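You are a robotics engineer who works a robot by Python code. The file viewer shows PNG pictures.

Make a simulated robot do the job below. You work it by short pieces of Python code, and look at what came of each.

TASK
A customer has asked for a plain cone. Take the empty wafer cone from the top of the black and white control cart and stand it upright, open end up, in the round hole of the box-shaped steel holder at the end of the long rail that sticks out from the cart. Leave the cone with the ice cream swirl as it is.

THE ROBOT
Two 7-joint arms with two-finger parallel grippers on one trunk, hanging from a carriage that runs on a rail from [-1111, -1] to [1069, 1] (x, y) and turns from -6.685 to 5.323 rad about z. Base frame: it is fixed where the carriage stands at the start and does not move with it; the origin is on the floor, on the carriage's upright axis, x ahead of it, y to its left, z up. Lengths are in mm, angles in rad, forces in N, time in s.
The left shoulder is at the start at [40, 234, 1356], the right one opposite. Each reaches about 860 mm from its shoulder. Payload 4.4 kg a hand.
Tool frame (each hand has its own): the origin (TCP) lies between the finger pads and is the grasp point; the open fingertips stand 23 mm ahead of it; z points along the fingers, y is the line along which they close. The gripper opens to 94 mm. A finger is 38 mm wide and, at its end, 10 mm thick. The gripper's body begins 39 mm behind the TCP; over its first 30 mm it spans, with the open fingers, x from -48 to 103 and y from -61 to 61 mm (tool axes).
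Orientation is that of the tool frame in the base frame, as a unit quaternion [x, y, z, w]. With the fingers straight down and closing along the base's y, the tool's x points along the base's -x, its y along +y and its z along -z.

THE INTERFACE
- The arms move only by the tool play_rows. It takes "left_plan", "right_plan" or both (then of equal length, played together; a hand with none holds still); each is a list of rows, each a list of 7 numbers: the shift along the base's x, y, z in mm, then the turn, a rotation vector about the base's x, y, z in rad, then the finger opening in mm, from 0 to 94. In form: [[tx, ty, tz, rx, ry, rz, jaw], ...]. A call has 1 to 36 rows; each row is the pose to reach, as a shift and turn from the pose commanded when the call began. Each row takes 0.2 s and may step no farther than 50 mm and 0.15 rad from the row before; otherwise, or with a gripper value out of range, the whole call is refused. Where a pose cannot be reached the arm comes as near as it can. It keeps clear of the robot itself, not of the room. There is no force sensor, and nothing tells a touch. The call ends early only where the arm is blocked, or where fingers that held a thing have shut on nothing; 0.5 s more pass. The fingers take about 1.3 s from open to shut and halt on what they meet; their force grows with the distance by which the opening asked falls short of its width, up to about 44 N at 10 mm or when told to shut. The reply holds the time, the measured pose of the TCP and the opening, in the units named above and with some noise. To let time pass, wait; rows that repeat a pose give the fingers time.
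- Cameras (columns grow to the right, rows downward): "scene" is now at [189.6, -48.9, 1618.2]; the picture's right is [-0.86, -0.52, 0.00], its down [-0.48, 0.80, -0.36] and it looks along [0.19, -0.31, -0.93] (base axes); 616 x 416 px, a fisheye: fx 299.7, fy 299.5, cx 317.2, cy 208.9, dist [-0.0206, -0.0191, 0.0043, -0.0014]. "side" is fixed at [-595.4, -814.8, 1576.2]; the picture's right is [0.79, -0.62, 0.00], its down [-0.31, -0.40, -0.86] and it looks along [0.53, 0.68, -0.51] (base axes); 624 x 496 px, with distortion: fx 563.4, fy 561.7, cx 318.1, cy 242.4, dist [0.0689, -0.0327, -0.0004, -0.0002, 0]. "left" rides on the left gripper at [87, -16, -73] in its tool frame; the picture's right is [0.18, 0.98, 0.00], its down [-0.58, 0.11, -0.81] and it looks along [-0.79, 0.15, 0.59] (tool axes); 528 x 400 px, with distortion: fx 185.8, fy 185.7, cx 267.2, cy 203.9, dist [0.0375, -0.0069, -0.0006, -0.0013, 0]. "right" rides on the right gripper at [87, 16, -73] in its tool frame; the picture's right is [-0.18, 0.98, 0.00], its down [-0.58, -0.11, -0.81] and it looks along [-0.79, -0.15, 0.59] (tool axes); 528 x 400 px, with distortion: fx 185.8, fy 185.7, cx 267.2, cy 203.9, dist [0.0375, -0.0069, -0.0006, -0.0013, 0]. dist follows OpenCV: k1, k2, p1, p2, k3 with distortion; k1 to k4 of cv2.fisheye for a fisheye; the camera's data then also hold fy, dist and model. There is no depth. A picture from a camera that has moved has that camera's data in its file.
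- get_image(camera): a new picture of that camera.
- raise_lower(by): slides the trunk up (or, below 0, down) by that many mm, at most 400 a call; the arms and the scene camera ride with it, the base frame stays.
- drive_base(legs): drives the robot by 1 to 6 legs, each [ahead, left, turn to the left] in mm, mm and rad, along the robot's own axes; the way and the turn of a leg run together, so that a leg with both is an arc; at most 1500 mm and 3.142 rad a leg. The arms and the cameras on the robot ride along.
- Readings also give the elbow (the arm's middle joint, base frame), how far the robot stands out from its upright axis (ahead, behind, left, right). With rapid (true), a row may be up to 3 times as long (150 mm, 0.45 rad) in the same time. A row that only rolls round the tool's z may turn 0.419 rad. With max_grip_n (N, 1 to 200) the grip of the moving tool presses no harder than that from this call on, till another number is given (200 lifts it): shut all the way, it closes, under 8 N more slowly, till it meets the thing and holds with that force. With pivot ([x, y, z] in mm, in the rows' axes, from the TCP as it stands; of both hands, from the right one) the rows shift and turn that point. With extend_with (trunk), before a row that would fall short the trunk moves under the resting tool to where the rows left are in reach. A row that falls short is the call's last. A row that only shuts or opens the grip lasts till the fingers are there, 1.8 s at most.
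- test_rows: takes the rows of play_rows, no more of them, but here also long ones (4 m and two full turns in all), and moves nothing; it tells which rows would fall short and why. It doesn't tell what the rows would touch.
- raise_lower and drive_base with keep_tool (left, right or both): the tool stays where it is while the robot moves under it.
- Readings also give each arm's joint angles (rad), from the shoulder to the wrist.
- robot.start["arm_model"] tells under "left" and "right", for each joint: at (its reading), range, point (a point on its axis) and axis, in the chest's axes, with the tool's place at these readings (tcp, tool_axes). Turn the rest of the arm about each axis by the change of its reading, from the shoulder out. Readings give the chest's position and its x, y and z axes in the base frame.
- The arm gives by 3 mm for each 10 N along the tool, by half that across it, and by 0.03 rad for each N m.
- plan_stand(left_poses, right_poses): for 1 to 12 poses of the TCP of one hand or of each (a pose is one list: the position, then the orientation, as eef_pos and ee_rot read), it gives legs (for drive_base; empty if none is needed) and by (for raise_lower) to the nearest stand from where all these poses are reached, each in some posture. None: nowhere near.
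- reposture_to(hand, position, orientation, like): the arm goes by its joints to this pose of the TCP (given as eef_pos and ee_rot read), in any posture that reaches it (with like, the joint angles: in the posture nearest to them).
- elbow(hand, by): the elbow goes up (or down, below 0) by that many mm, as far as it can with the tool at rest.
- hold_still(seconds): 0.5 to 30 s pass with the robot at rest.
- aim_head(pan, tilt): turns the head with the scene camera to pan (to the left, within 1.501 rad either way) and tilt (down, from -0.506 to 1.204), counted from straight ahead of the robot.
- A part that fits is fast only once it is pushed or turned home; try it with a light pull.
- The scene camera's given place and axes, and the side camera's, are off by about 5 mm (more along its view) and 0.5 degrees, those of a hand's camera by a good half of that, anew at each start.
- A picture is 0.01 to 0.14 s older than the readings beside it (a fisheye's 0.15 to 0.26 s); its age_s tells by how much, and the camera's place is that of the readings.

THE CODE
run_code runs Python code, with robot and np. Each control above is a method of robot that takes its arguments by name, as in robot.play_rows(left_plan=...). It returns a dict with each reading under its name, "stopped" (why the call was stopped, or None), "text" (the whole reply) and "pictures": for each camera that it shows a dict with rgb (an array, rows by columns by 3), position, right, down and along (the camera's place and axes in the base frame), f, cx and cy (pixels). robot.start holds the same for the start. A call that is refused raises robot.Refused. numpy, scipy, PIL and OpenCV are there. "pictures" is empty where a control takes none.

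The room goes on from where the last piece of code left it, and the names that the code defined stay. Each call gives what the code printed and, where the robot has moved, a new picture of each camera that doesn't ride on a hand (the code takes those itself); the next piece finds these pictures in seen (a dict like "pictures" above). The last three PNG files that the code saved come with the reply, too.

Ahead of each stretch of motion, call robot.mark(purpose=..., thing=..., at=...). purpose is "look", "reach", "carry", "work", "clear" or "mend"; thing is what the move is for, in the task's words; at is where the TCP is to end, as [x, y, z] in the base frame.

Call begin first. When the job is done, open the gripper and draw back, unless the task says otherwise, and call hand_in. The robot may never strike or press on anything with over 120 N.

Request:
begin()

```text
The code runs in /workdir/runs/start0.
clock: 0.0
left_eef_pos: [315.5, 304.9, 1371.9]
left_ee_rot: [-0.001, 1.0, 0.0, 0.001]
left_finger_gap: 94.1
left_joint angles: [-0.155, 2.105, 0.557, 2.334, 2.197, -1.454, 0.92]
left_elbow: [97.7, 547.8, 1551.6]
right_eef_pos: [328.5, -399.7, 1358.4]
right_ee_rot: [0.0, 1.0, -0.001, 0.001]
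right_finger_gap: 93.9
right_joint angles: [1.574, 1.435, -1.014, 2.215, -1.21, 2.011, -2.279]
right_elbow: [117.9, -604.8, 1370.5]
trunk travel left (down, up): [-493.0, 277.0]
robot x, y, heading: [1.1, -1.8, 0.002]
stands out: [383.0, 94.0, 630.0, 676.0]
chest position: [0.5, -0.3, 1356.8]
chest axes: [[1.0, 0.0, 0.0], [0.0, 1.0, 0.0], [0.0, 0.0, 1.0]]
head pan, tilt: [-1.028, 1.201]
at 0 s; pictures: scene, side
```

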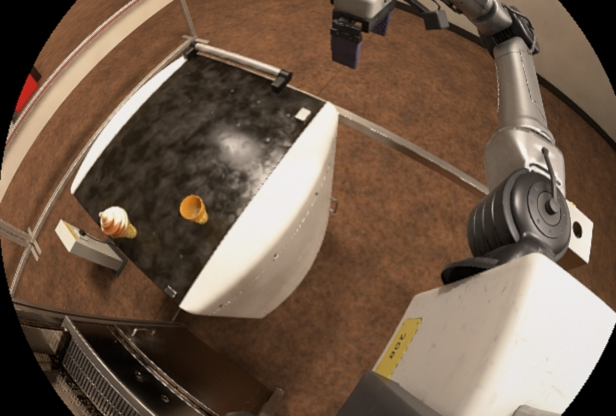

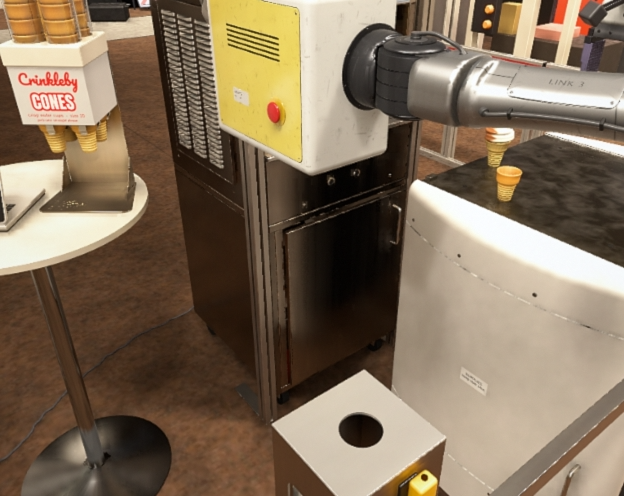

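```python
import numpy as np, cv2
from PIL import Image
print(robot.start.keys())
print(robot.start['text'])
for k,v in robot.start['pictures'].items():
    print(k,{a:(b if a!='rgb' else b.shape) for a,b in v.items()})
print(robot.start['arm_model'])
def save(p,name,s=2,box=None):
    a=p['rgb']
    if box: a=a[box[1]:box[3],box[0]:box[2]]
    Image.fromarray(cv2.resize(a,None,fx=s,fy=s,interpolation=cv2.INTER_CUBIC)).save(name)
P0=robot.start['pictures']
save(P0['scene'],'scene.png',2.5)
save(P0['side'],'side.png',2.5)
r=robot.get_image(camera='right')
print({a:(b if a!='rgb' else b.shape) for a,b in r['pictures']['right'].items()})
R0=r['pictures']['right']
save(R0,'right.png',2.5)
```

```text
dict_keys(['stopped', 'text', 'clock', 'left_eef_pos', 'left_ee_rot', 'left_finger_gap', 'left_joint angles', 'left_elbow', 'right_eef_pos', 'right_ee_rot', 'right_finger_gap', 'right_joint angles', 'right_elbow', 'trunk travel left (down, up)', 'robot x, y, heading', 'stands out', 'chest position', 'chest axes', 'head pan, tilt', 'pictures', 'arm_model'])
clock: 0.0
left_eef_pos: [315.5, 304.9, 1371.9]
left_ee_rot: [-0.001, 1.0, 0.0, 0.001]
left_finger_gap: 94.1
left_joint angles: [-0.155, 2.105, 0.557, 2.334, 2.197, -1.454, 0.92]
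left_elbow: [97.7, 547.8, 1551.6]
right_eef_pos: [328.5, -399.7, 1358.4]
right_ee_rot: [0.0, 1.0, -0.001, 0.001]
right_finger_gap: 93.9
right_joint angles: [1.574, 1.435, -1.014, 2.215, -1.21, 2.011, -2.279]
right_elbow: [117.9, -604.8, 1370.5]
trunk travel left (down, up): [-493.0, 277.0]
robot x, y, heading: [1.1, -1.8, 0.002]
stands out: [383.0, 94.0, 630.0, 676.0]
chest position: [0.5, -0.3, 1356.8]
chest axes: [[1.0, 0.0, 0.0], [0.0, 1.0, 0.0], [0.0, 0.0, 1.0]]
head pan, tilt: [-1.028, 1.201]
scene {'position': array([ 189.6,  -48.9, 1618.2]), 'right': array([-0.8558, -0.5172,  0.    ]), 'down': array([-0.4821,  0.7977, -0.3624]), 'along': array([ 0.1874, -0.3101, -0.932 ]), 'f': 299.7, 'cx': 317.2, 'cy': 208.9, 'fy': 299.5, 'dist': array([-0.0206, -0.0191,  0.0043, -0.0014]), 'model': 'fisheye', 'age_s': 0.218, 'rgb': (416, 616, 3)}
right {'position': array([ 242. , -385.3, 1432.2]), 'right': array([ 1.850e-01,  9.828e-01, -2.000e-04]), 'down': array([ 0.5814, -0.1093,  0.8062]), 'along': array([ 0.7923, -0.1493, -0.5916]), 'f': 185.8, 'cx': 267.2, 'cy': 203.9, 'fy': 185.7, 'dist': array([ 0.0375, -0.0069, -0.0006, -0.0013,  0.    ]), 'model': 'radial', 'age_s': 0.043, 'rgb': (400, 528, 3)}
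left {'position': array([ 226.9,  287.1, 1445.6]), 'right': array([-0.1859,  0.9826, -0.0016]), 'down': array([0.5799, 0.111 , 0.8071]), 'along': array([ 0.7932,  0.1491, -0.5904]), 'f': 185.8, 'cx': 267.2, 'cy': 203.9, 'fy': 185.7, 'dist': array([ 0.0375, -0.0069, -0.0006, -0.0013,  0.    ]), 'model': 'radial', 'age_s': 0.034, 'rgb': (400, 528, 3)}
side {'position': array([-595.4, -814.8, 1576.2]), 'right': array([ 0.7855, -0.6189,  0.    ]), 'down': array([-0.3132, -0.3975, -0.8625]), 'along': array([ 0.5338,  0.6775, -0.506 ]), 'f': 563.4, 'cx': 318.1, 'cy': 242.4, 'fy': 561.7, 'dist': array([ 0.0689, -0.0327, -0.0004, -0.0002,  0.    ]), 'model': 'radial', 'age_s': 0.093, 'rgb': (496, 624, 3)}
{'left': {'at': [-0.15586, 2.10434, 0.55728, 2.33281, 2.19754, -1.45316, 0.91979], 'range': [[-1.15192, 2.96706], [-0.40143, 2.56563], [-2.56563, 2.56563], [0.03491, 2.51327], [-2.86234, 2.86234], [-2.00713, 2.00713], [-3.00197, 3.00197]], 'point': [[40.0, 161.4, 0.0], [40.0, 234.3, 0.0], [48.9, 331.1, 56.5], [98.0, 548.4, 198.1], [182.2, 479.9, 204.2], [315.8, 305.3, 178.4], [315.8, 305.2, 123.4]], 'axis': [[0.0, -1.0, 0.0], [0.9879, 0.0, -0.1553], [-0.079, -0.861, -0.5024], [0.409, 0.4316, -0.804], [-0.6032, 0.789, 0.1167], [-0.7944, -0.6073, -0.0006], [-0.0009, 0.0002, 1.0]], 'slides': [False, False, False, False, False, False, False], 'tcp': [315.9, 305.2, 16.4], 'tool_axes': [[-1.0, -0.0017, -0.0009], [-0.0017, 1.0, -0.0002], [0.0009, -0.0002, -1.0]]}, 'right': {'at': [1.57499, 1.43379, -1.01369, 2.215, -1.20934, 2.00992, -2.27888], 'range': [[-1.15192, 2.96706], [-0.40143, 2.56563], [-2.56563, 2.56563], [0.03491, 2.51327], [-2.86234, 2.86234], [-2.00713, 2.00713], [-3.00197, 3.00197]], 'point': [[40.0, -161.4, 0.0], [40.0, -234.4, 0.0], [55.3, -345.6, 0.1], [117.4, -601.7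, 16.9], [197.8, -552.7, 71.2], [328.1, -400.5, 165.3], [328.1, -400.5, 110.3]], 'axis': [[0.0, -1.0, 0.0], [0.0042, 0.0, -1.0], [0.1366, -0.9906, 0.0006], [-0.5273, -0.0722, 0.8466], [0.5885, 0.6877, 0.4252], [-0.7597, 0.6502, 0.0], [0.0, 0.0, -1.0]], 'slides': [False, False, False, False, False, False, False], 'tcp': [328.1, -400.5, 3.3], 'tool_axes': [[-1.0, -0.0003, 0.0], [-0.0003, 1.0, 0.0], [0.0, 0.0, -1.0]]}}
{'position': array([ 242. , -385.3, 1432.2]), 'right': array([ 1.850e-01,  9.828e-01, -2.000e-04]), 'down': array([ 0.5814, -0.1093,  0.8062]), 'along': array([ 0.7923, -0.1493, -0.5916]), 'f': 185.8, 'cx': 267.2, 'cy': 203.9, 'fy': 185.7, 'dist': array([ 0.0375, -0.0069, -0.0006, -0.0013,  0.    ]), 'model': 'radial', 'age_s': 0.043, 'rgb': (400, 528, 3)}
at 0 s; pictures: scene.png, side.png, right.png
```

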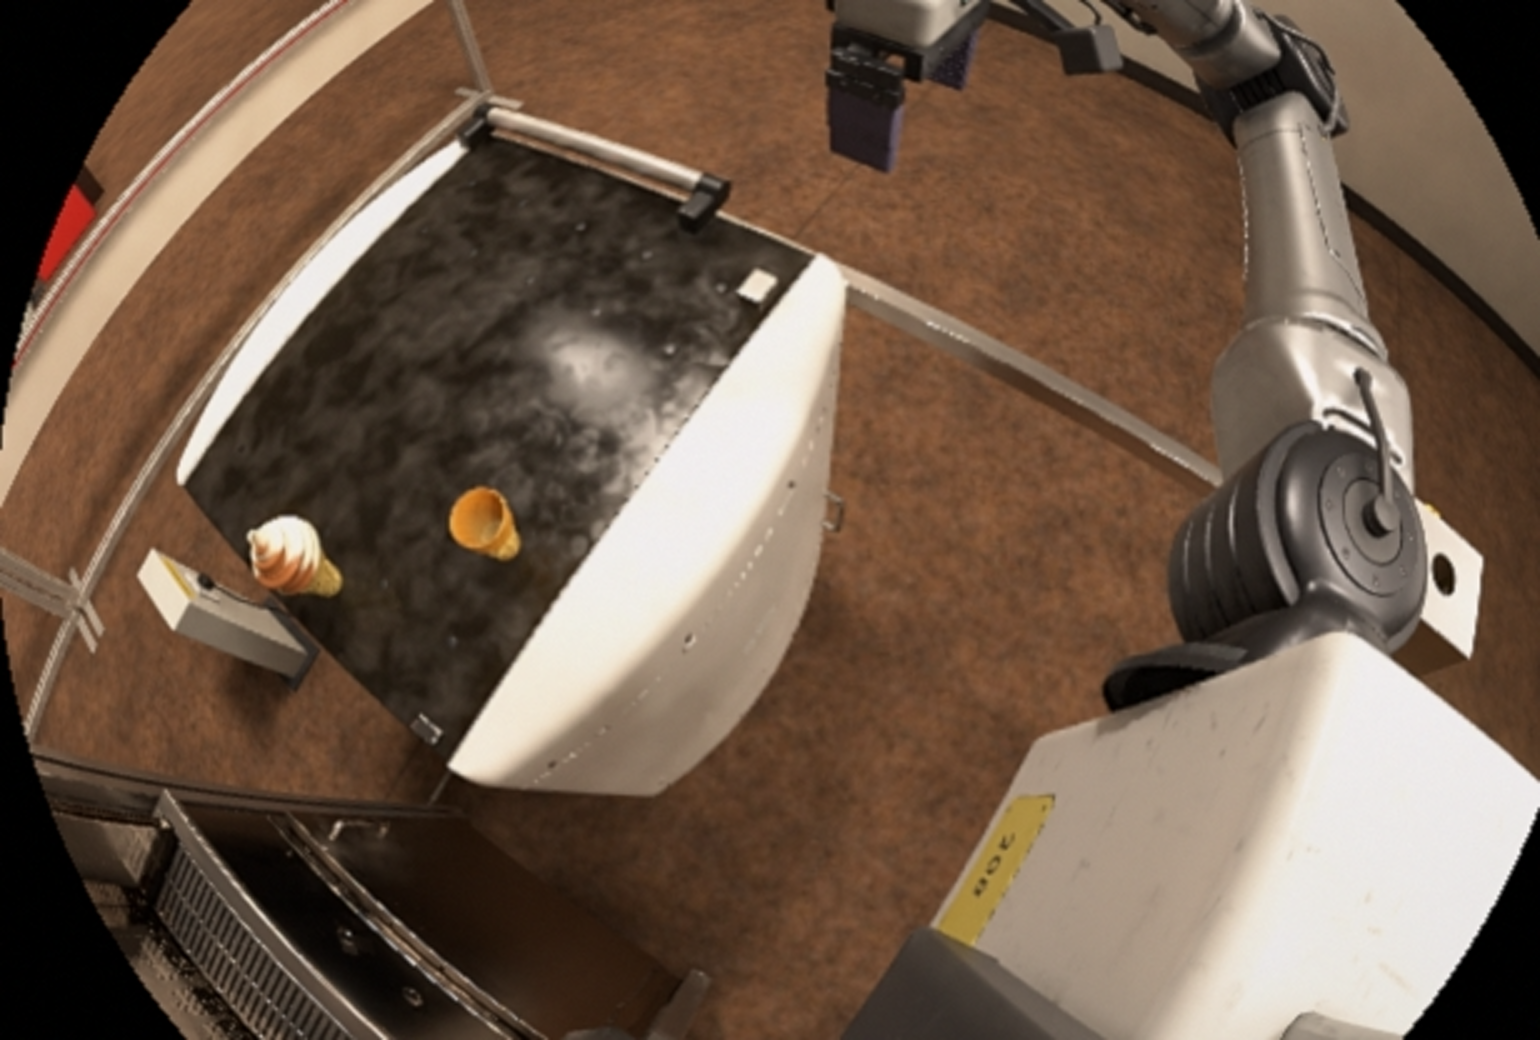

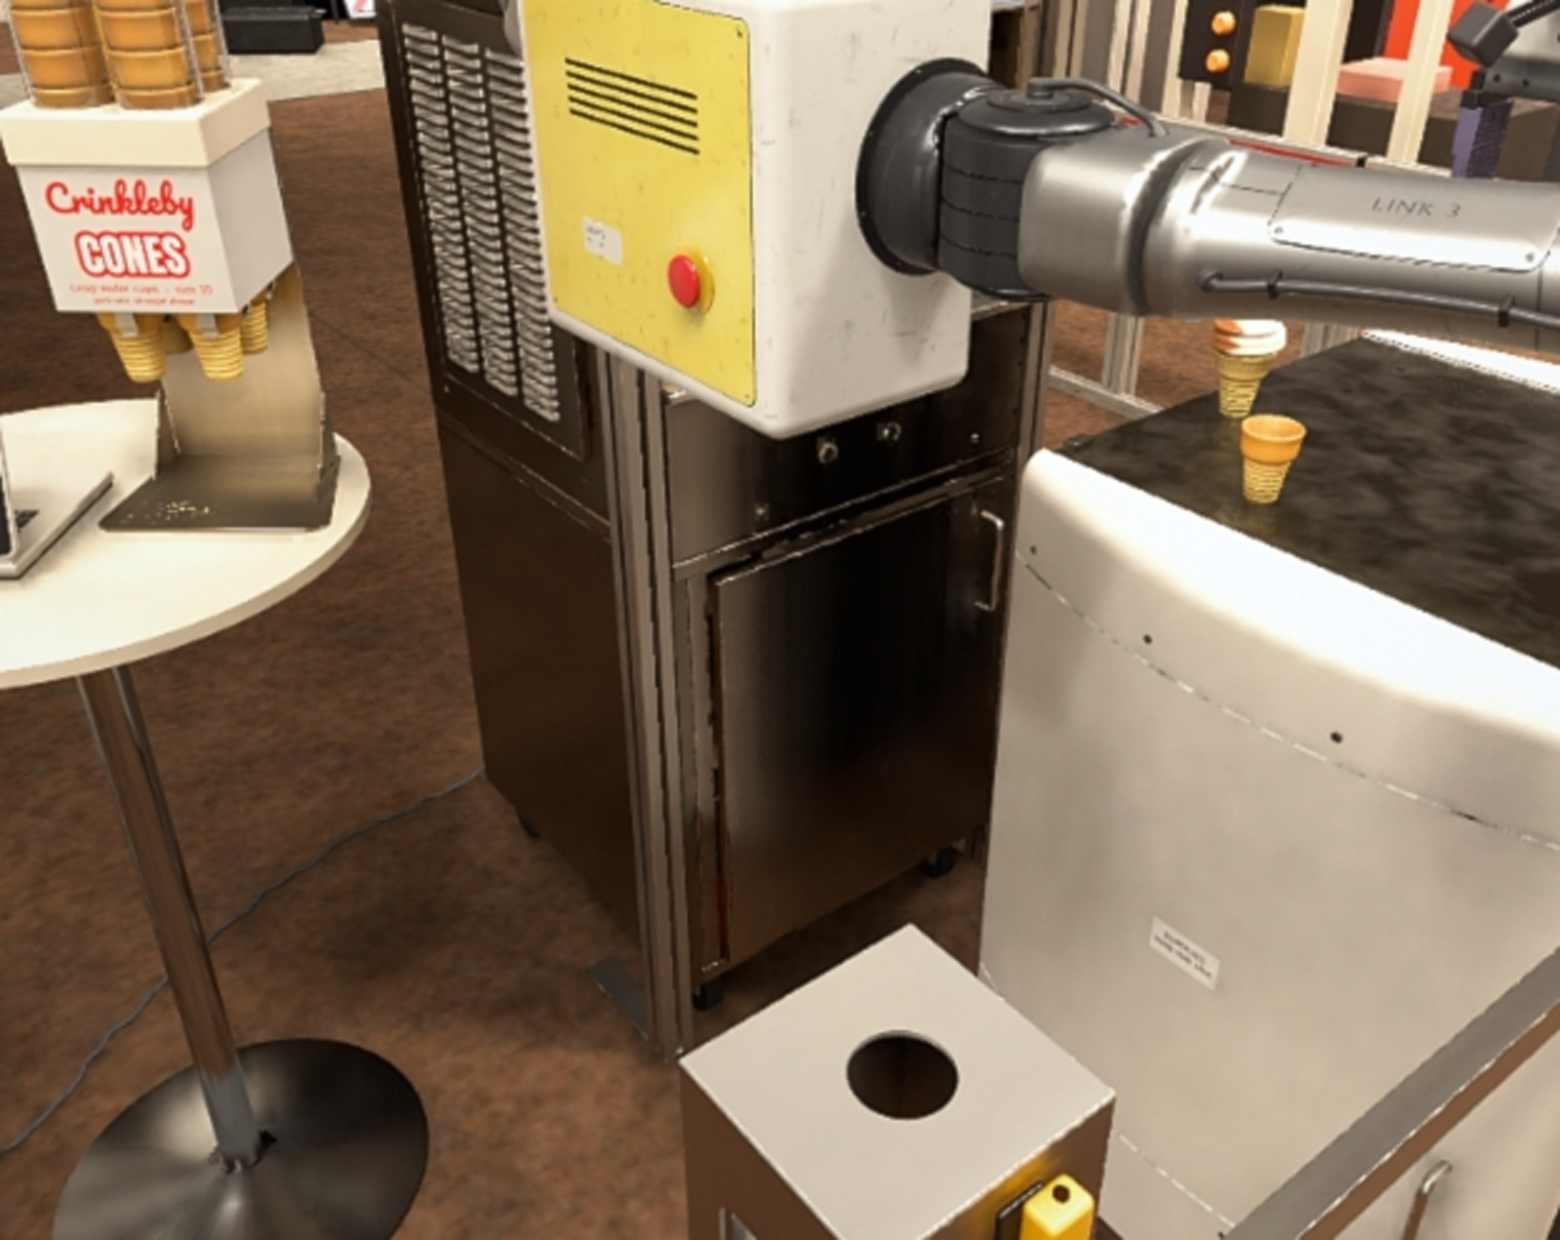

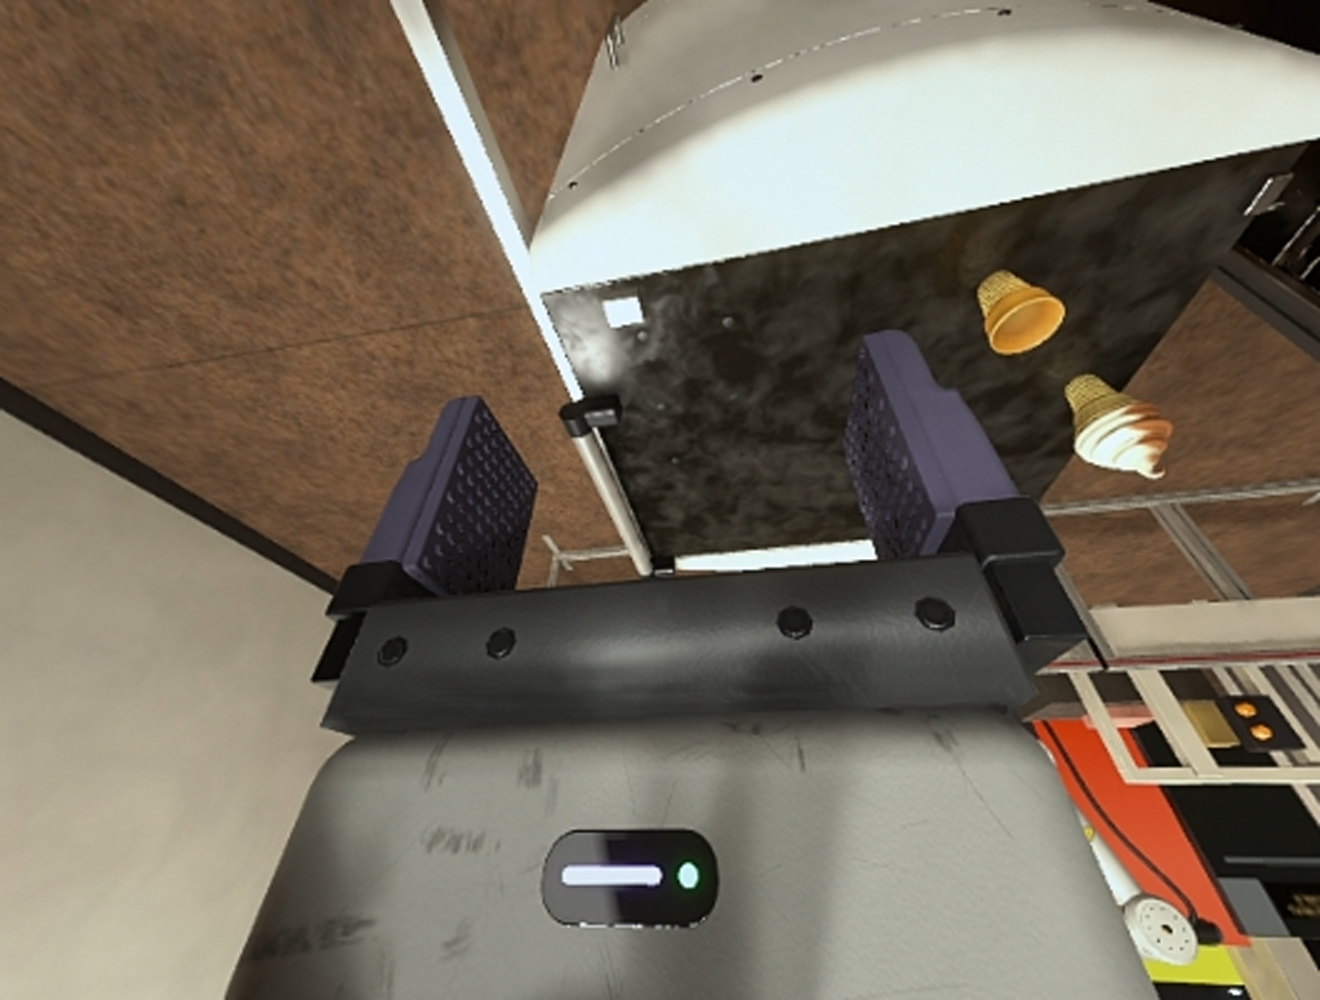

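```python
def Kof(p): return np.array([[p['f'],0,p['cx']],[0,p['fy'],p['cy']],[0,0,1.]])
def Rof(p): return np.array([p['right'],p['down'],p['along']])
def ray(p,u,v):
    pt=np.array([[[u,v]]],float)
    if p['model']=='fisheye': n=cv2.fisheye.undistortPoints(pt,Kof(p),np.array(p['dist']))[0,0]
    else: n=cv2.undistortPointsIter(pt,Kof(p),np.array(p['dist']),None,None,(3,100,1e-9))[0,0]
    d=Rof(p).T@np.array([n[0],n[1],1]); return np.array(p['position']),d/np.linalg.norm(d)
def proj(p,X):
    X=np.atleast_2d(np.array(X,float)); c=(X-p['position'])@Rof(p).T
    if p['model']=='fisheye': uv,_=cv2.fisheye.projectPoints(c[None],np.zeros(3),np.zeros(3),Kof(p),np.array(p['dist']))
    else: uv,_=cv2.projectPoints(c[None],np.zeros(3),np.zeros(3),Kof(p),np.array(p['dist']))
    return uv.reshape(-1,2)
def tri(rs):
    A=np.zeros((3,3));b=np.zeros(3)
    for o,d in rs:
        M=np.eye(3)-np.outer(d,d);A+=M;b+=M@o
    X=np.linalg.solve(A,b)
    return X,[float(np.linalg.norm(np.cross(X-o,d))) for o,d in rs]
def onz(p,u,v,z):
    o,d=ray(p,u,v); return o+d*(z-o[2])/d[2]
def crop(p,box,s,pts=None,grid=10):
    a=cv2.resize(np.ascontiguousarray(p['rgb'][box[1]:box[3],box[0]:box[2]]),None,fx=s,fy=s,interpolation=cv2.INTER_CUBIC)
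    if grid:
        for u in range((box[0]//grid+1)*grid,box[2],grid):
            x=int((u-box[0]+.5)*s); cv2.line(a,(x,0),(x,8),(0,255,255),1); cv2.putText(a,str(u),(x-12,20),0,.4,(0,255,255),1)
        for v in range((box[1]//grid+1)*grid,box[3],grid):
            y=int((v-box[1]+.5)*s); cv2.line(a,(0,y),(8,y),(0,255,255),1); cv2.putText(a,str(v),(10,y+4),0,.4,(0,255,255),1)
    if pts is not None:
        for u,v in pts:
            if abs(u)<5000 and abs(v)<5000: cv2.circle(a,(int((u-box[0]+.5)*s),int((v-box[1]+.5)*s)),1,(0,255,0),-1)
    return a
def row(ims,name):
    h=max(i.shape[0] for i in ims)
    Image.fromarray(np.hstack([np.pad(i,((0,h-i.shape[0]),(0,4),(0,0))) for i in ims])).save(name)
row([crop(P0['scene'],(170,185,220,235),10),crop(P0['side'],(483,158,533,208),10),crop(R0,(383,100,433,150),10)],'a.png')
row([crop(P0['scene'],(550,190,610,280),8),crop(P0['side'],(260,360,460,496),5)],'b.png')
save(P0['left'],'left.png',2)
```

```text
at 0 s; pictures: a.png, b.png, left.png
```

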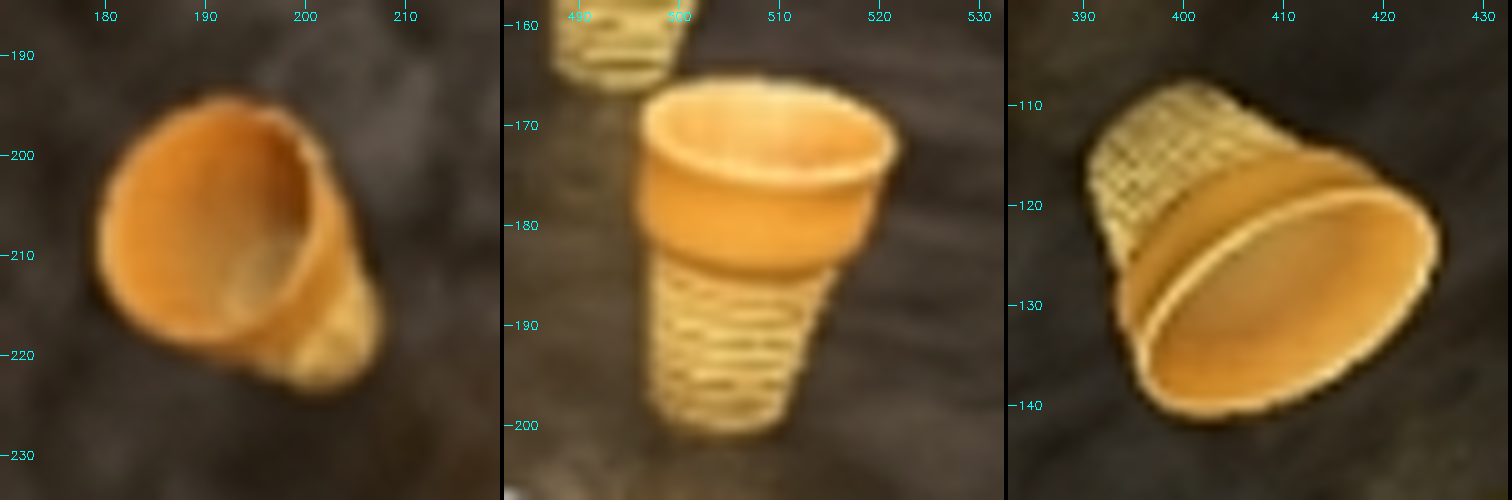

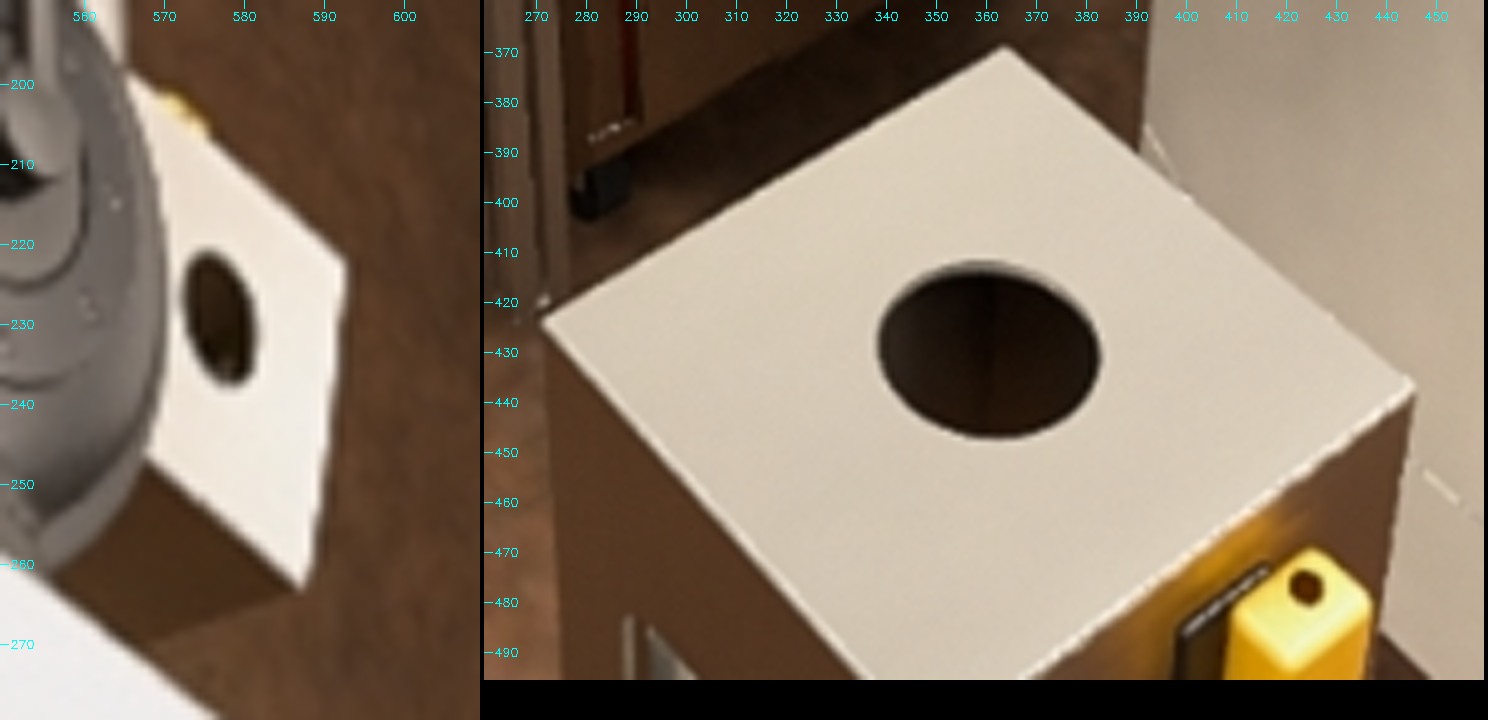

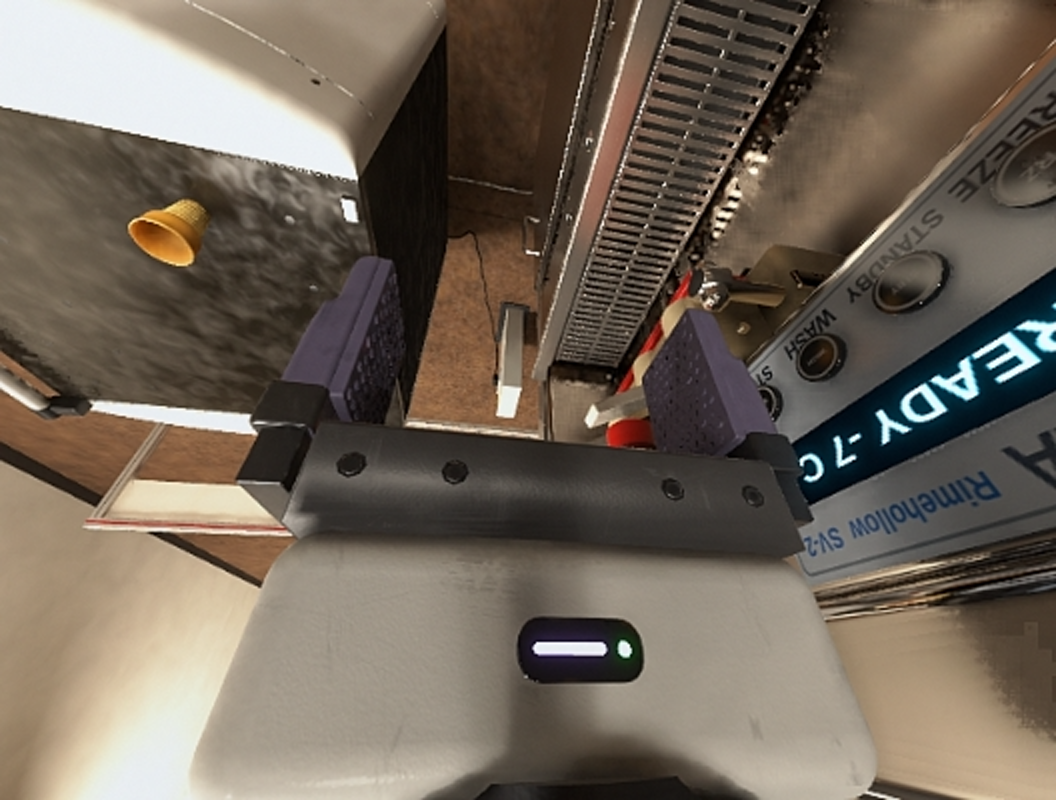

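```python
S,D,L0=P0['scene'],P0['side'],P0['left']
rs=[ray(S,190.7,206.7),ray(D,509,170.7),ray(R0,410.3,129.8),ray(L0,80.5,120.5)]
top,e=tri(rs);print('top',top,e)
rs=[ray(S,201,216.5),ray(D,503.8,197.7),ray(R0,398.3,114.5)]
print('bot',tri(rs))
H,e=tri([ray(S,577,229.2),ray(D,360.6,429.4)]);print('hole',H,e)
print(tri([ray(S,587.5,263.3),ray(D,271,423.7)]))
for z in [H[2]]:
    cs=[onz(D,*q,z) for q in [(271,423.7),(363.5,368.5),(446,436.5)]]
    print(cs,np.linalg.norm(cs[0]-cs[1]),np.linalg.norm(cs[2]-cs[1]))
    print(np.linalg.norm(onz(D,338.2,429,z)-onz(D,383,431,z)))
print(np.linalg.norm(onz(D,496.2,169.5,top[2])-onz(D,522,172,top[2])))
def circ(c,r,n=48): 
    t=np.linspace(0,2*np.pi,n,endpoint=False); return np.array(c)+r*np.c_[np.cos(t),np.sin(t),0*t]
row([crop(L0,(60,90,110,140),10,proj(L0,circ(top,28))),crop(R0,(383,100,433,150),10,proj(R0,circ(top,28)))],'a.png')
```

```text
top [ 556.70296435  -99.69672212 1025.88837341] [2.2047908072386706, 4.020824889352642, 1.6982267306271337, 5.9804056812908915]
bot (array([ 556.59264262, -101.51021237,  958.80632388]), [1.2608772600051619, 1.760678981854457, 0.5280890724114337])
hole [-302.01489449 -515.37659195 1101.90726532] [0.23023462848979828, 0.23023462848963333]
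(array([-371.73630528, -449.49074273, 1100.88343683]), [0.02200466557223232, 0.022004665572263604])
[array([-372.23102963, -450.25883656, 1101.90726532]), array([-237.92079945, -449.1382926 , 1101.90726532]), array([-238.27173129, -576.54034971, 1101.90726532])] 134.3149044183089 127.40254043523883
47.1440034648779
59.716425720733035
at 0 s; pictures: a.png
```

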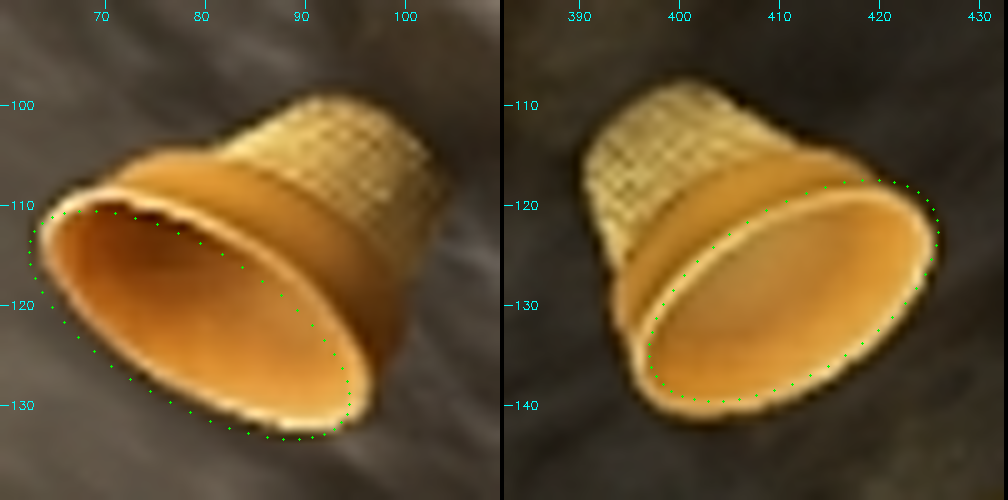

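```python
from scipy.spatial.transform import Rotation as Rot
Rdown=Rot.from_quat([0,1,0,0])
def q(yaw): return list((Rot.from_rotvec([0,0,yaw])*Rdown).as_quat())
for y1,y2 in [(0,0),(0,-1.57),(0.5,-1.5),(0.5,-2.5),(0,-3.1)]:
    r=robot.plan_stand(right_poses=[[557,-100,1032]+q(y1),[-302,-515,1132]+q(y2),[-302,-515,1230]+q(y2)])
    print(y1,y2,r['text'])
# surroundings
print('post foot',onz(D,268,420,0))
print('table foot',onz(D,97,462,0))
o,d=ray(D,40,270);f=onz(D,97,462,10);t=np.linalg.norm(f[:2]-o[:2])/np.linalg.norm(d[:2]);print(o+d*t)
for z in (1000,1050,1100): print(z,onz(D,40,210,z),onz(D,132,211,z),onz(D,148,195,z))
print('swirl',tri([ray(S,132,232),ray(D,494,164),ray(R0,434,156)]), tri([ray(S,100,214),ray(R0,464,190)]))
```

```text
0 0 legs: []
by: 0.0
0 -1.57 legs: []
by: 0.0
0.5 -1.5 legs: []
by: 0.0
0.5 -2.5 legs: []
by: 0.0
0 -3.1 legs: []
by: 0.0
post foot [147.25234965 417.27651312   0.        ]
table foot [-387.50493823  621.87900613    0.        ]
[-392.11994678  613.237251    760.61302456]
1000 [-381.63896918  447.17993411 1000.        ] [-226.13941023  320.12670431 1000.        ] [-164.36894622  376.11012697 1000.        ]
1050 [-400.18817352  337.67108873 1050.        ] [-258.18215492  221.64295698 1050.        ] [-201.77184919  272.76839433 1050.        ]
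1100 [-418.73737786  228.16224336 1100.        ] [-290.22489961  123.15920964 1100.        ] [-239.17475216  169.42666169 1100.        ]
swirl (array([709.55855778,  44.5110935 , 964.90907695]), [3.0255740131051874, 3.0942912610688227, 5.8847142617759385]) (array([ 707.09450666,   46.23378296, 1109.68314651]), [1.1165622551677552, 1.1165622551677847])
at 0 s; pictures: scene, side
```

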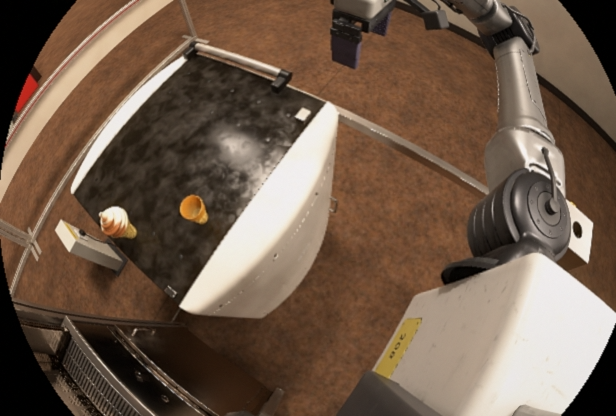

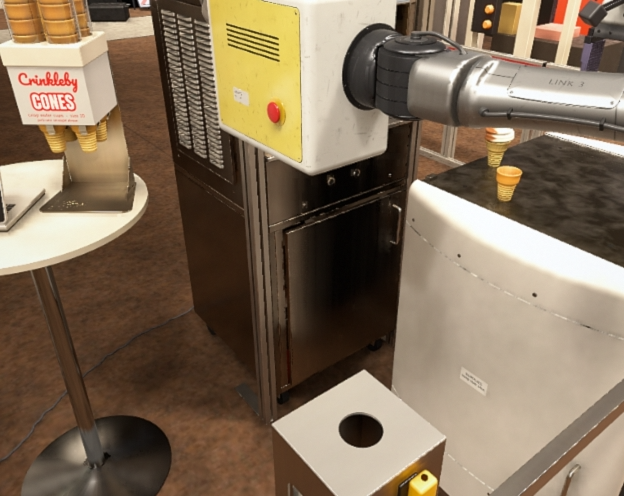

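```python
p0=np.array(robot.start['right_eef_pos'])
def mk(wps): return [list(np.array(w[:3])-p0)+[0,0,w[3],70] for w in wps]
for y1,y2 in [(0,0),(0,-1.57),(0.3,-2.4),(0,-2.8)]:
    f=lambda s:y1+(y2-y1)*s
    wps=[[557,-100,1130,y1],[557,-100,1032,y1],[557,-100,1130,y1],[480,-400,1220,f(.2)],[300,-640,1230,f(.45)],[50,-720,1230,f(.65)],[-170,-660,1230,f(.85)],[-302,-515,1230,y2],[-302,-515,1130,y2]]
    r=robot.test_rows(right_plan=mk(wps));print(y1,y2,r['text'],[k for k in r]);print()
```

```text
0 0 right hand would fall short: row 5, 6, 7, 8, 9 (row 5: joint 7 at its end (1 is at the shoulder); short by 53.0 mm and 0.0 rad; another posture of the arm reaches the last pose; with extend_with the robot looks for a place from which the rows are in reach) ['stopped', 'text', 'right hand would fall short', 'pictures']

0 -1.57 right hand would fall short: row 7, 8, 9 (row 7: joint 2, 6 at its end (1 is at the shoulder); short by 127.0 mm and 0.175 rad; another posture of the arm reaches the last pose; with extend_with the robot looks for a place from which the rows are in reach) ['stopped', 'text', 'right hand would fall short', 'pictures']

0.3 -2.4 right hand would fall short: row 7, 8, 9 (row 7: joint 2, 6 at its end (1 is at the shoulder); short by 127.0 mm and 0.297 rad; another posture of the arm reaches the last pose; with extend_with the robot looks for a place from which the rows are in reach) ['stopped', 'text', 'right hand would fall short', 'pictures']

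0 -2.8 right hand would fall short: row 7, 8, 9 (row 7: joint 2, 6 at its end (1 is at the shoulder); short by 127.0 mm and 0.314 rad; another posture of the arm reaches the last pose; with extend_with the robot looks for a place from which the rows are in reach) ['stopped', 'text', 'right hand would fall short', 'pictures']
at 0 s; pictures: scene, side
```

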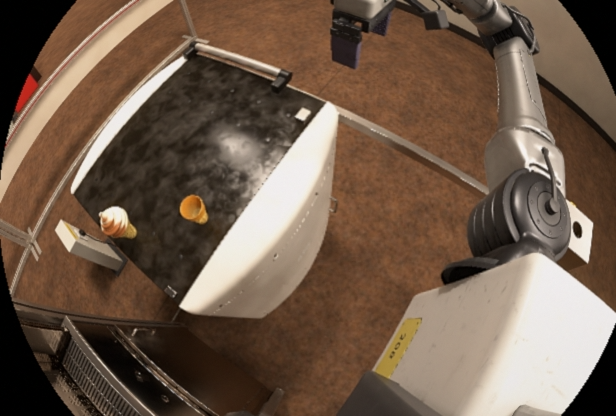

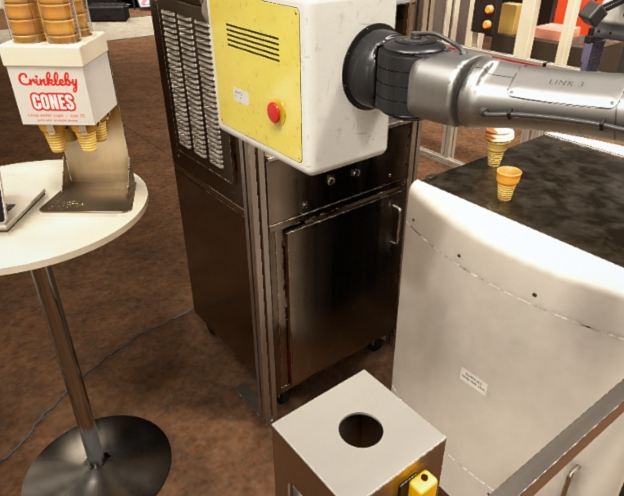

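```python
from scipy.optimize import least_squares
AM=robot.start['arm_model']['right']
at=np.array(AM['at']);rng=np.array(AM['range']);PT=np.array(AM['point']);AX=np.array(AM['axis']);AX/=np.linalg.norm(AX,axis=1)[:,None]
chest=np.array(robot.start['chest position'])
def fk(j,chest=chest):
    R=np.eye(3);t=np.zeros(3);pts=[]
    for i in range(7):
        pts.append(R@PT[i]+t+chest)
        Ri=cv2.Rodrigues(AX[i]*(j[i]-at[i]))[0]
        t=t+R@(PT[i]-Ri@PT[i]);R=R@Ri
    return R@np.array(AM['tcp'])+t+chest,R@np.array(AM['tool_axes']).T,np.array(pts)
def sols(p,n=80,chest=chest):
    out=[];g=np.random.default_rng(0)
    for k in range(n):
        j0=g.uniform(rng[:6,0],rng[:6,1])
        def f(j):
            a,R,_=fk(np.r_[j,0],chest);return np.r_[a-p,200*(R[:,2]-[0,0,-1])]
        s=least_squares(f,j0,bounds=(rng[:6,0],rng[:6,1]),max_nfev=60)
        if s.cost<.1:
            a,R,pts=fk(np.r_[s.x,0],chest);out.append(np.r_[s.x,np.arctan2(-R[1,0],-R[0,0]),pts[3]])
    out=np.array(out);return out[np.argsort(out[:,0])]
np.set_printoptions(precision=2,suppress=True,linewidth=160)
o=sols(np.array([-302,-515,1130]));print(o[o[:,5]>0])
o=sols(np.array([557,-100,1032]),50);print(o[o[:,5]>0])
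```

```text
[[  -1.1     1.56   -1.85    1.95    1.64    1.4    -0.39    5.95 -608.77 1349.15]
 [  -1.01   -0.14    1.94    1.95   -2.02    2.      1.6  -283.72 -212.97 1168.13]
 [  -0.99    1.56   -1.97    1.95    1.64    1.4    -0.39    6.04 -608.77 1348.66]
 [  -0.44    1.55   -2.53    1.95    1.65    1.41   -0.39    6.7  -608.74 1345.03]
 [  -0.42    1.55   -2.55    1.95    1.65    1.42   -0.39    6.75 -608.73 1344.75]
 [  -0.41    1.55   -2.55    1.95    1.65    1.42   -0.39    6.75 -608.73 1344.74]
 [  -0.41    1.55   -2.55    1.95    1.65    1.42   -0.39    6.75 -608.73 1344.72]
 [  -0.41    1.55   -2.56    1.95    1.65    1.42   -0.39    6.76 -608.73 1344.69]
 [   0.84    1.59    2.5     1.95    1.63    1.38   -0.39    4.77 -608.74 1355.21]
 [   1.04    1.59    2.3     1.95    1.64    1.39   -0.39    5.1  -608.76 1353.56]
 [   1.11    1.58    2.22    1.95    1.64    1.39   -0.39    5.19 -608.77 1353.1 ]
 [   1.31    1.58    2.03    1.95    1.64    1.39   -0.39    5.39 -608.78 1352.1 ]
 [   1.44    1.58    1.89    1.95    1.64    1.39   -0.39    5.5  -608.78 1351.5 ]
 [   1.75    1.58    1.57    1.95    1.64    1.4    -0.39    5.73 -608.78 1350.31]
 [   1.77    1.58    1.56    1.95    1.64    1.4    -0.39    5.74 -608.78 1350.25]
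 [   1.9     1.58    1.43    1.95    1.64    1.4    -0.39    5.84 -608.78 1349.76]
 [   1.97    1.58    1.36    1.95    1.64    1.4    -0.39    5.88 -608.78 1349.51]
 [   2.      1.58    1.32    1.95    1.64    1.4    -0.39    5.91 -608.78 1349.37]
 [   2.08    1.58    1.24    1.95    1.64    1.4    -0.39    5.97 -608.78 1349.05]
 [   2.16    1.58    1.17    1.95    1.64    1.4    -0.39    6.03 -608.78 1348.73]
 [   2.54    1.59    0.78    1.95    1.65    1.41   -0.39    6.42 -608.76 1346.59]
 [   2.58    1.59    0.74    1.95    1.65    1.41   -0.39    6.46 -608.76 1346.34]
 [   2.6     1.59    0.72    1.95    1.65    1.41   -0.39    6.5  -608.76 1346.17]
 [   2.85    1.59    0.46    1.95    1.65    1.42   -0.39    7.03 -608.71 1343.11]
 [   2.85    1.59    0.46    1.95    1.65    1.42   -0.39    7.04 -608.71 1343.05]
 [   2.87    1.6     0.44    1.95    1.66    1.42   -0.39    7.12 -608.7  1342.61]
 [   2.88    1.6     0.43    1.95    1.66    1.42   -0.39    7.13 -608.7  1342.55]
 [   2.93    1.6     0.37    1.95    1.66    1.43   -0.39    7.35 -608.66 1341.22]
 [   2.94    1.6     0.37    1.95    1.66    1.43   -0.39    7.38 -608.66 1341.05]
 [   2.94    1.6     0.36    1.95    1.66    1.43   -0.39    7.4  -608.65 1340.95]
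 [   2.95    1.6     0.36    1.95    1.66    1.43   -0.39    7.42 -608.65 1340.8 ]
 [   2.95    1.6     0.35    1.95    1.66    1.43   -0.39    7.44 -608.65 1340.68]
 [   2.97    1.6     0.34    1.95    1.66    1.43   -0.39    7.51 -608.63 1340.25]]
[[   1.03    0.4    -1.21    1.49   -2.07    1.65   -2.16  352.01 -354.53 1184.21]
 [   1.19    0.44   -1.45    1.49   -1.91    1.5    -2.1   368.83 -365.1  1228.82]
 [   1.24    0.44   -1.53    1.49   -1.86    1.45   -2.08  373.48 -366.18 1242.69]
 [   1.3     0.44   -1.62    1.49   -1.81    1.39   -2.06  379.06 -366.13 1260.43]
 [   1.46    0.42   -1.86    1.49   -1.65    1.22   -2.04  391.74 -358.51 1306.96]
 [   1.53    0.39   -1.98    1.49   -1.58    1.14   -2.03  396.81 -350.79 1329.43]
 [   1.65    0.33   -2.19    1.49   -1.42    0.99   -2.05  403.73 -330.16 1368.45]
 [   1.78    0.22   -2.42    1.49   -1.21    0.81   -2.1   407.57 -295.15 1409.61]
 [   1.81    0.18   -2.48    1.49   -1.14    0.77   -2.13  407.72 -284.02 1419.28]
 [   1.84    0.13   -2.57    1.49   -1.03    0.7    -2.18  407.21 -266.33 1432.32]]
at 0 s; pictures: none, as the robot has not moved
```

```python
print('wall',onz(S,560,92,0),onz(S,610,150,0),onz(S,450,25,0),onz(R0,0,152,0),onz(R0,130,230,0))
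for yy,zz in [(-620,1080),(-720,1080),(-820,1100),(-880,1150),(-900,1200)]:
  for y1,y2 in [(0,-1.57),(0,-2.4)]:
    f=lambda s:y1+(y2-y1)*s
    wps=[[557,-100,1130,y1],[557,-100,1032,y1],[557,-100,1100,y1],[500,-450,zz,f(.2)],[300,yy+70,zz,f(.45)],[50,yy,zz,f(.65)],[-130,yy+50,zz+30,f(.85)],[-302,-515,1210,y2],[-302,-515,1130,y2]]
    r=robot.test_rows(right_plan=mk(wps));print(yy,zz,y1,y2,r['text'][:190])
```

```text
wall [-1066.98 -3167.22     0.  ] [-1961.89 -2924.24     0.  ] [  391.37 -3136.72     0.  ] [  927.93 -2988.96     0.  ] [ 2445.87 -2996.08     0.  ]
-620 1080 0 -1.57 right hand would fall short: row 8, 9 (row 8: joint 2, 7 at its end (1 is at the shoulder); short by 198.0 mm and 0.227 rad; another posture of the arm reaches the last pose; with extend_wit
-620 1080 0 -2.4 right hand would fall short: row 8, 9 (row 8: joint 2, 7 at its end (1 is at the shoulder); short by 151.0 mm and 0.262 rad; another posture of the arm reaches the last pose; with extend_wit
-720 1080 0 -1.57 right hand would fall short: row 8, 9 (row 8: joint 2, 7 at its end (1 is at the shoulder); short by 223.0 mm and 0.209 rad; another posture of the arm reaches the last pose; with extend_wit
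-720 1080 0 -2.4 right hand would fall short: row 8, 9 (row 8: joint 2, 7 at its end (1 is at the shoulder); short by 134.0 mm and 0.192 rad; another posture of the arm reaches the last pose; with extend_wit
-820 1100 0 -1.57 right hand would fall short: row 8, 9 (row 8: joint 2, 7 at its end (1 is at the shoulder); short by 258.0 mm and 0.192 rad; another posture of the arm reaches the last pose; with extend_wit
-820 1100 0 -2.4 right hand would fall short: row 8, 9 (row 8: joint 2, 7 at its end (1 is at the shoulder); short by 127.0 mm and 0.14 rad; another posture of the arm reaches the last pose; with extend_with
-880 1150 0 -1.57 right hand would fall short: row 6, 7, 8, 9 (row 6: joint 7 at its end (1 is at the shoulder); short by 153.0 mm and 0.175 rad; another posture of the arm reaches the last pose; with extend_
-880 1150 0 -2.4 right hand would fall short: row 8, 9 (row 8: joint 2, 7 at its end (1 is at the shoulder); short by 137.0 mm and 0.122 rad; another posture of the arm reaches the last pose; with extend_wit
-900 1200 0 -1.57 right hand would fall short: row 5, 6, 7, 8, 9 (row 5: joint 7 at its end (1 is at the shoulder); short by 24.0 mm and 0.017 rad; another posture of the arm reaches the last pose; with exten
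-900 1200 0 -2.4 right hand would fall short: row 8, 9 (row 8: joint 2, 7 at its end (1 is at the shoulder); short by 154.0 mm and 0.157 rad; another posture of the arm reaches the last pose; with extend_wit
at 0 s; pictures: scene, side
```

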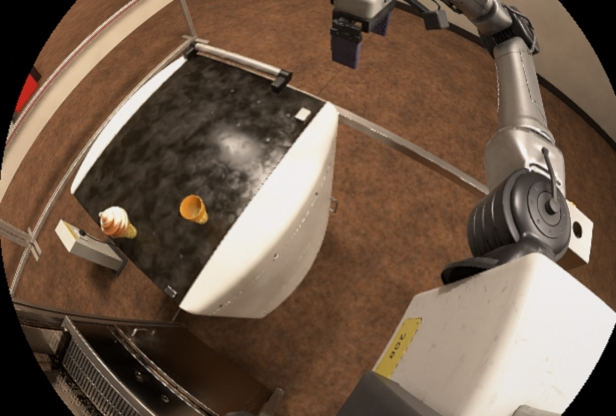

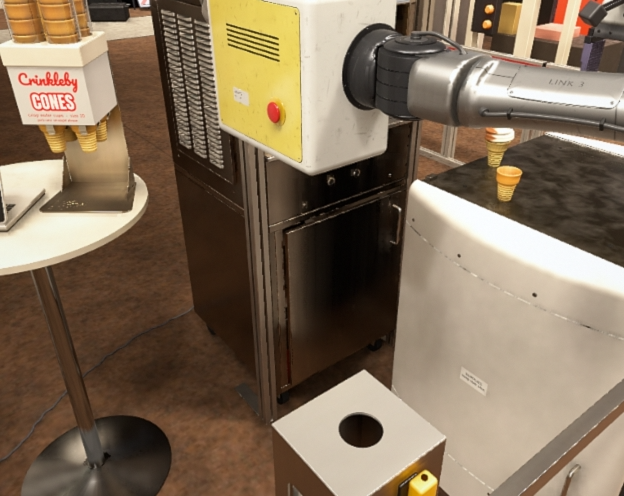

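```python
row([crop(L0,(250,0,528,400),3,grid=20)],'a.png')
row([crop(S,(0,280,300,416),4,grid=20)],'b.png')
row([crop(D,(130,0,460,230),4,grid=20)],'c.png')
for uv in [(410,297),(528,272),(415,312),(528,298),(400,228),(528,138),(528,32),(297,208),(313,216),(355,145),(410,178),(456,140),(280,180),(310,182),(340,0),(410,0)]:
    o,d=ray(L0,*uv);print(uv,d,[o+d*(y-o[1])/d[1] for y in (420,520)])
```

```text
(410, 297) [ 0.7   0.7  -0.15] [array([ 359.12,  420.  , 1418.  ]), array([ 458.61,  520.  , 1397.23])]
(528, 272) [ 0.44  0.88 -0.18] [array([ 292.52,  420.  , 1418.56]), array([ 341.89,  520.  , 1398.22])]
(415, 312) [ 0.7  0.7 -0.1] [array([ 360.23,  420.  , 1427.43]), array([ 460.54,  520.  , 1413.75])]
(528, 298) [ 0.47  0.87 -0.11] [array([ 298.7 ,  420.  , 1428.21]), array([ 352.72,  520.  , 1415.13])]
(400, 228) [ 0.6  0.7 -0.4] [array([ 341.3 ,  420.  , 1369.78]), array([ 427.38,  520.  , 1312.73])]
(528, 138) [ 0.2   0.84 -0.51] [array([ 258.95,  420.  , 1365.41]), array([ 283.06,  520.  , 1305.08])]
(528, 32) [ 0.02  0.72 -0.69] [array([ 230.06,  420.  , 1319.1 ]), array([ 232.43,  520.  , 1223.92])]
(297, 208) [ 0.77  0.31 -0.57] [array([ 560.64,  420.  , 1199.3 ]), array([ 811.75,  520.  , 1013.98])]
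(313, 216) [ 0.76  0.39 -0.52] [array([ 488.95,  420.  , 1265.96]), array([ 686.12,  520.  , 1130.79])]
(355, 145) [ 0.46  0.5  -0.74] [array([ 348.23,  420.  , 1250.18]), array([ 439.52,  520.  , 1103.14])]
(410, 178) [ 0.45  0.7  -0.56] [array([ 313.84,  420.  , 1339.18]), array([ 379.26,  520.  , 1259.11])]
(456, 140) [ 0.29  0.75 -0.6 ] [array([ 278.02,  420.  , 1339.89]), array([ 316.48,  520.  , 1260.35])]
(280, 180) [ 0.7   0.2  -0.69] [array([690.15, 420.  , 989.92]), array([1038.71,  520.  ,  647.05])]
(310, 182) [ 0.66  0.35 -0.66] [array([ 477.35,  420.  , 1193.86]), array([ 665.8 ,  520.  , 1004.44])]
(340, 0) [ 0.07  0.27 -0.96] [array([262.66, 420.  , 970.81]), array([289.57, 520.  , 613.56])]
(410, 0) [ 0.03  0.47 -0.88] [array([ 234.88,  420.  , 1193.21]), array([ 240.88,  520.  , 1003.31])]
at 0 s; pictures: a.png, b.png, c.png
```

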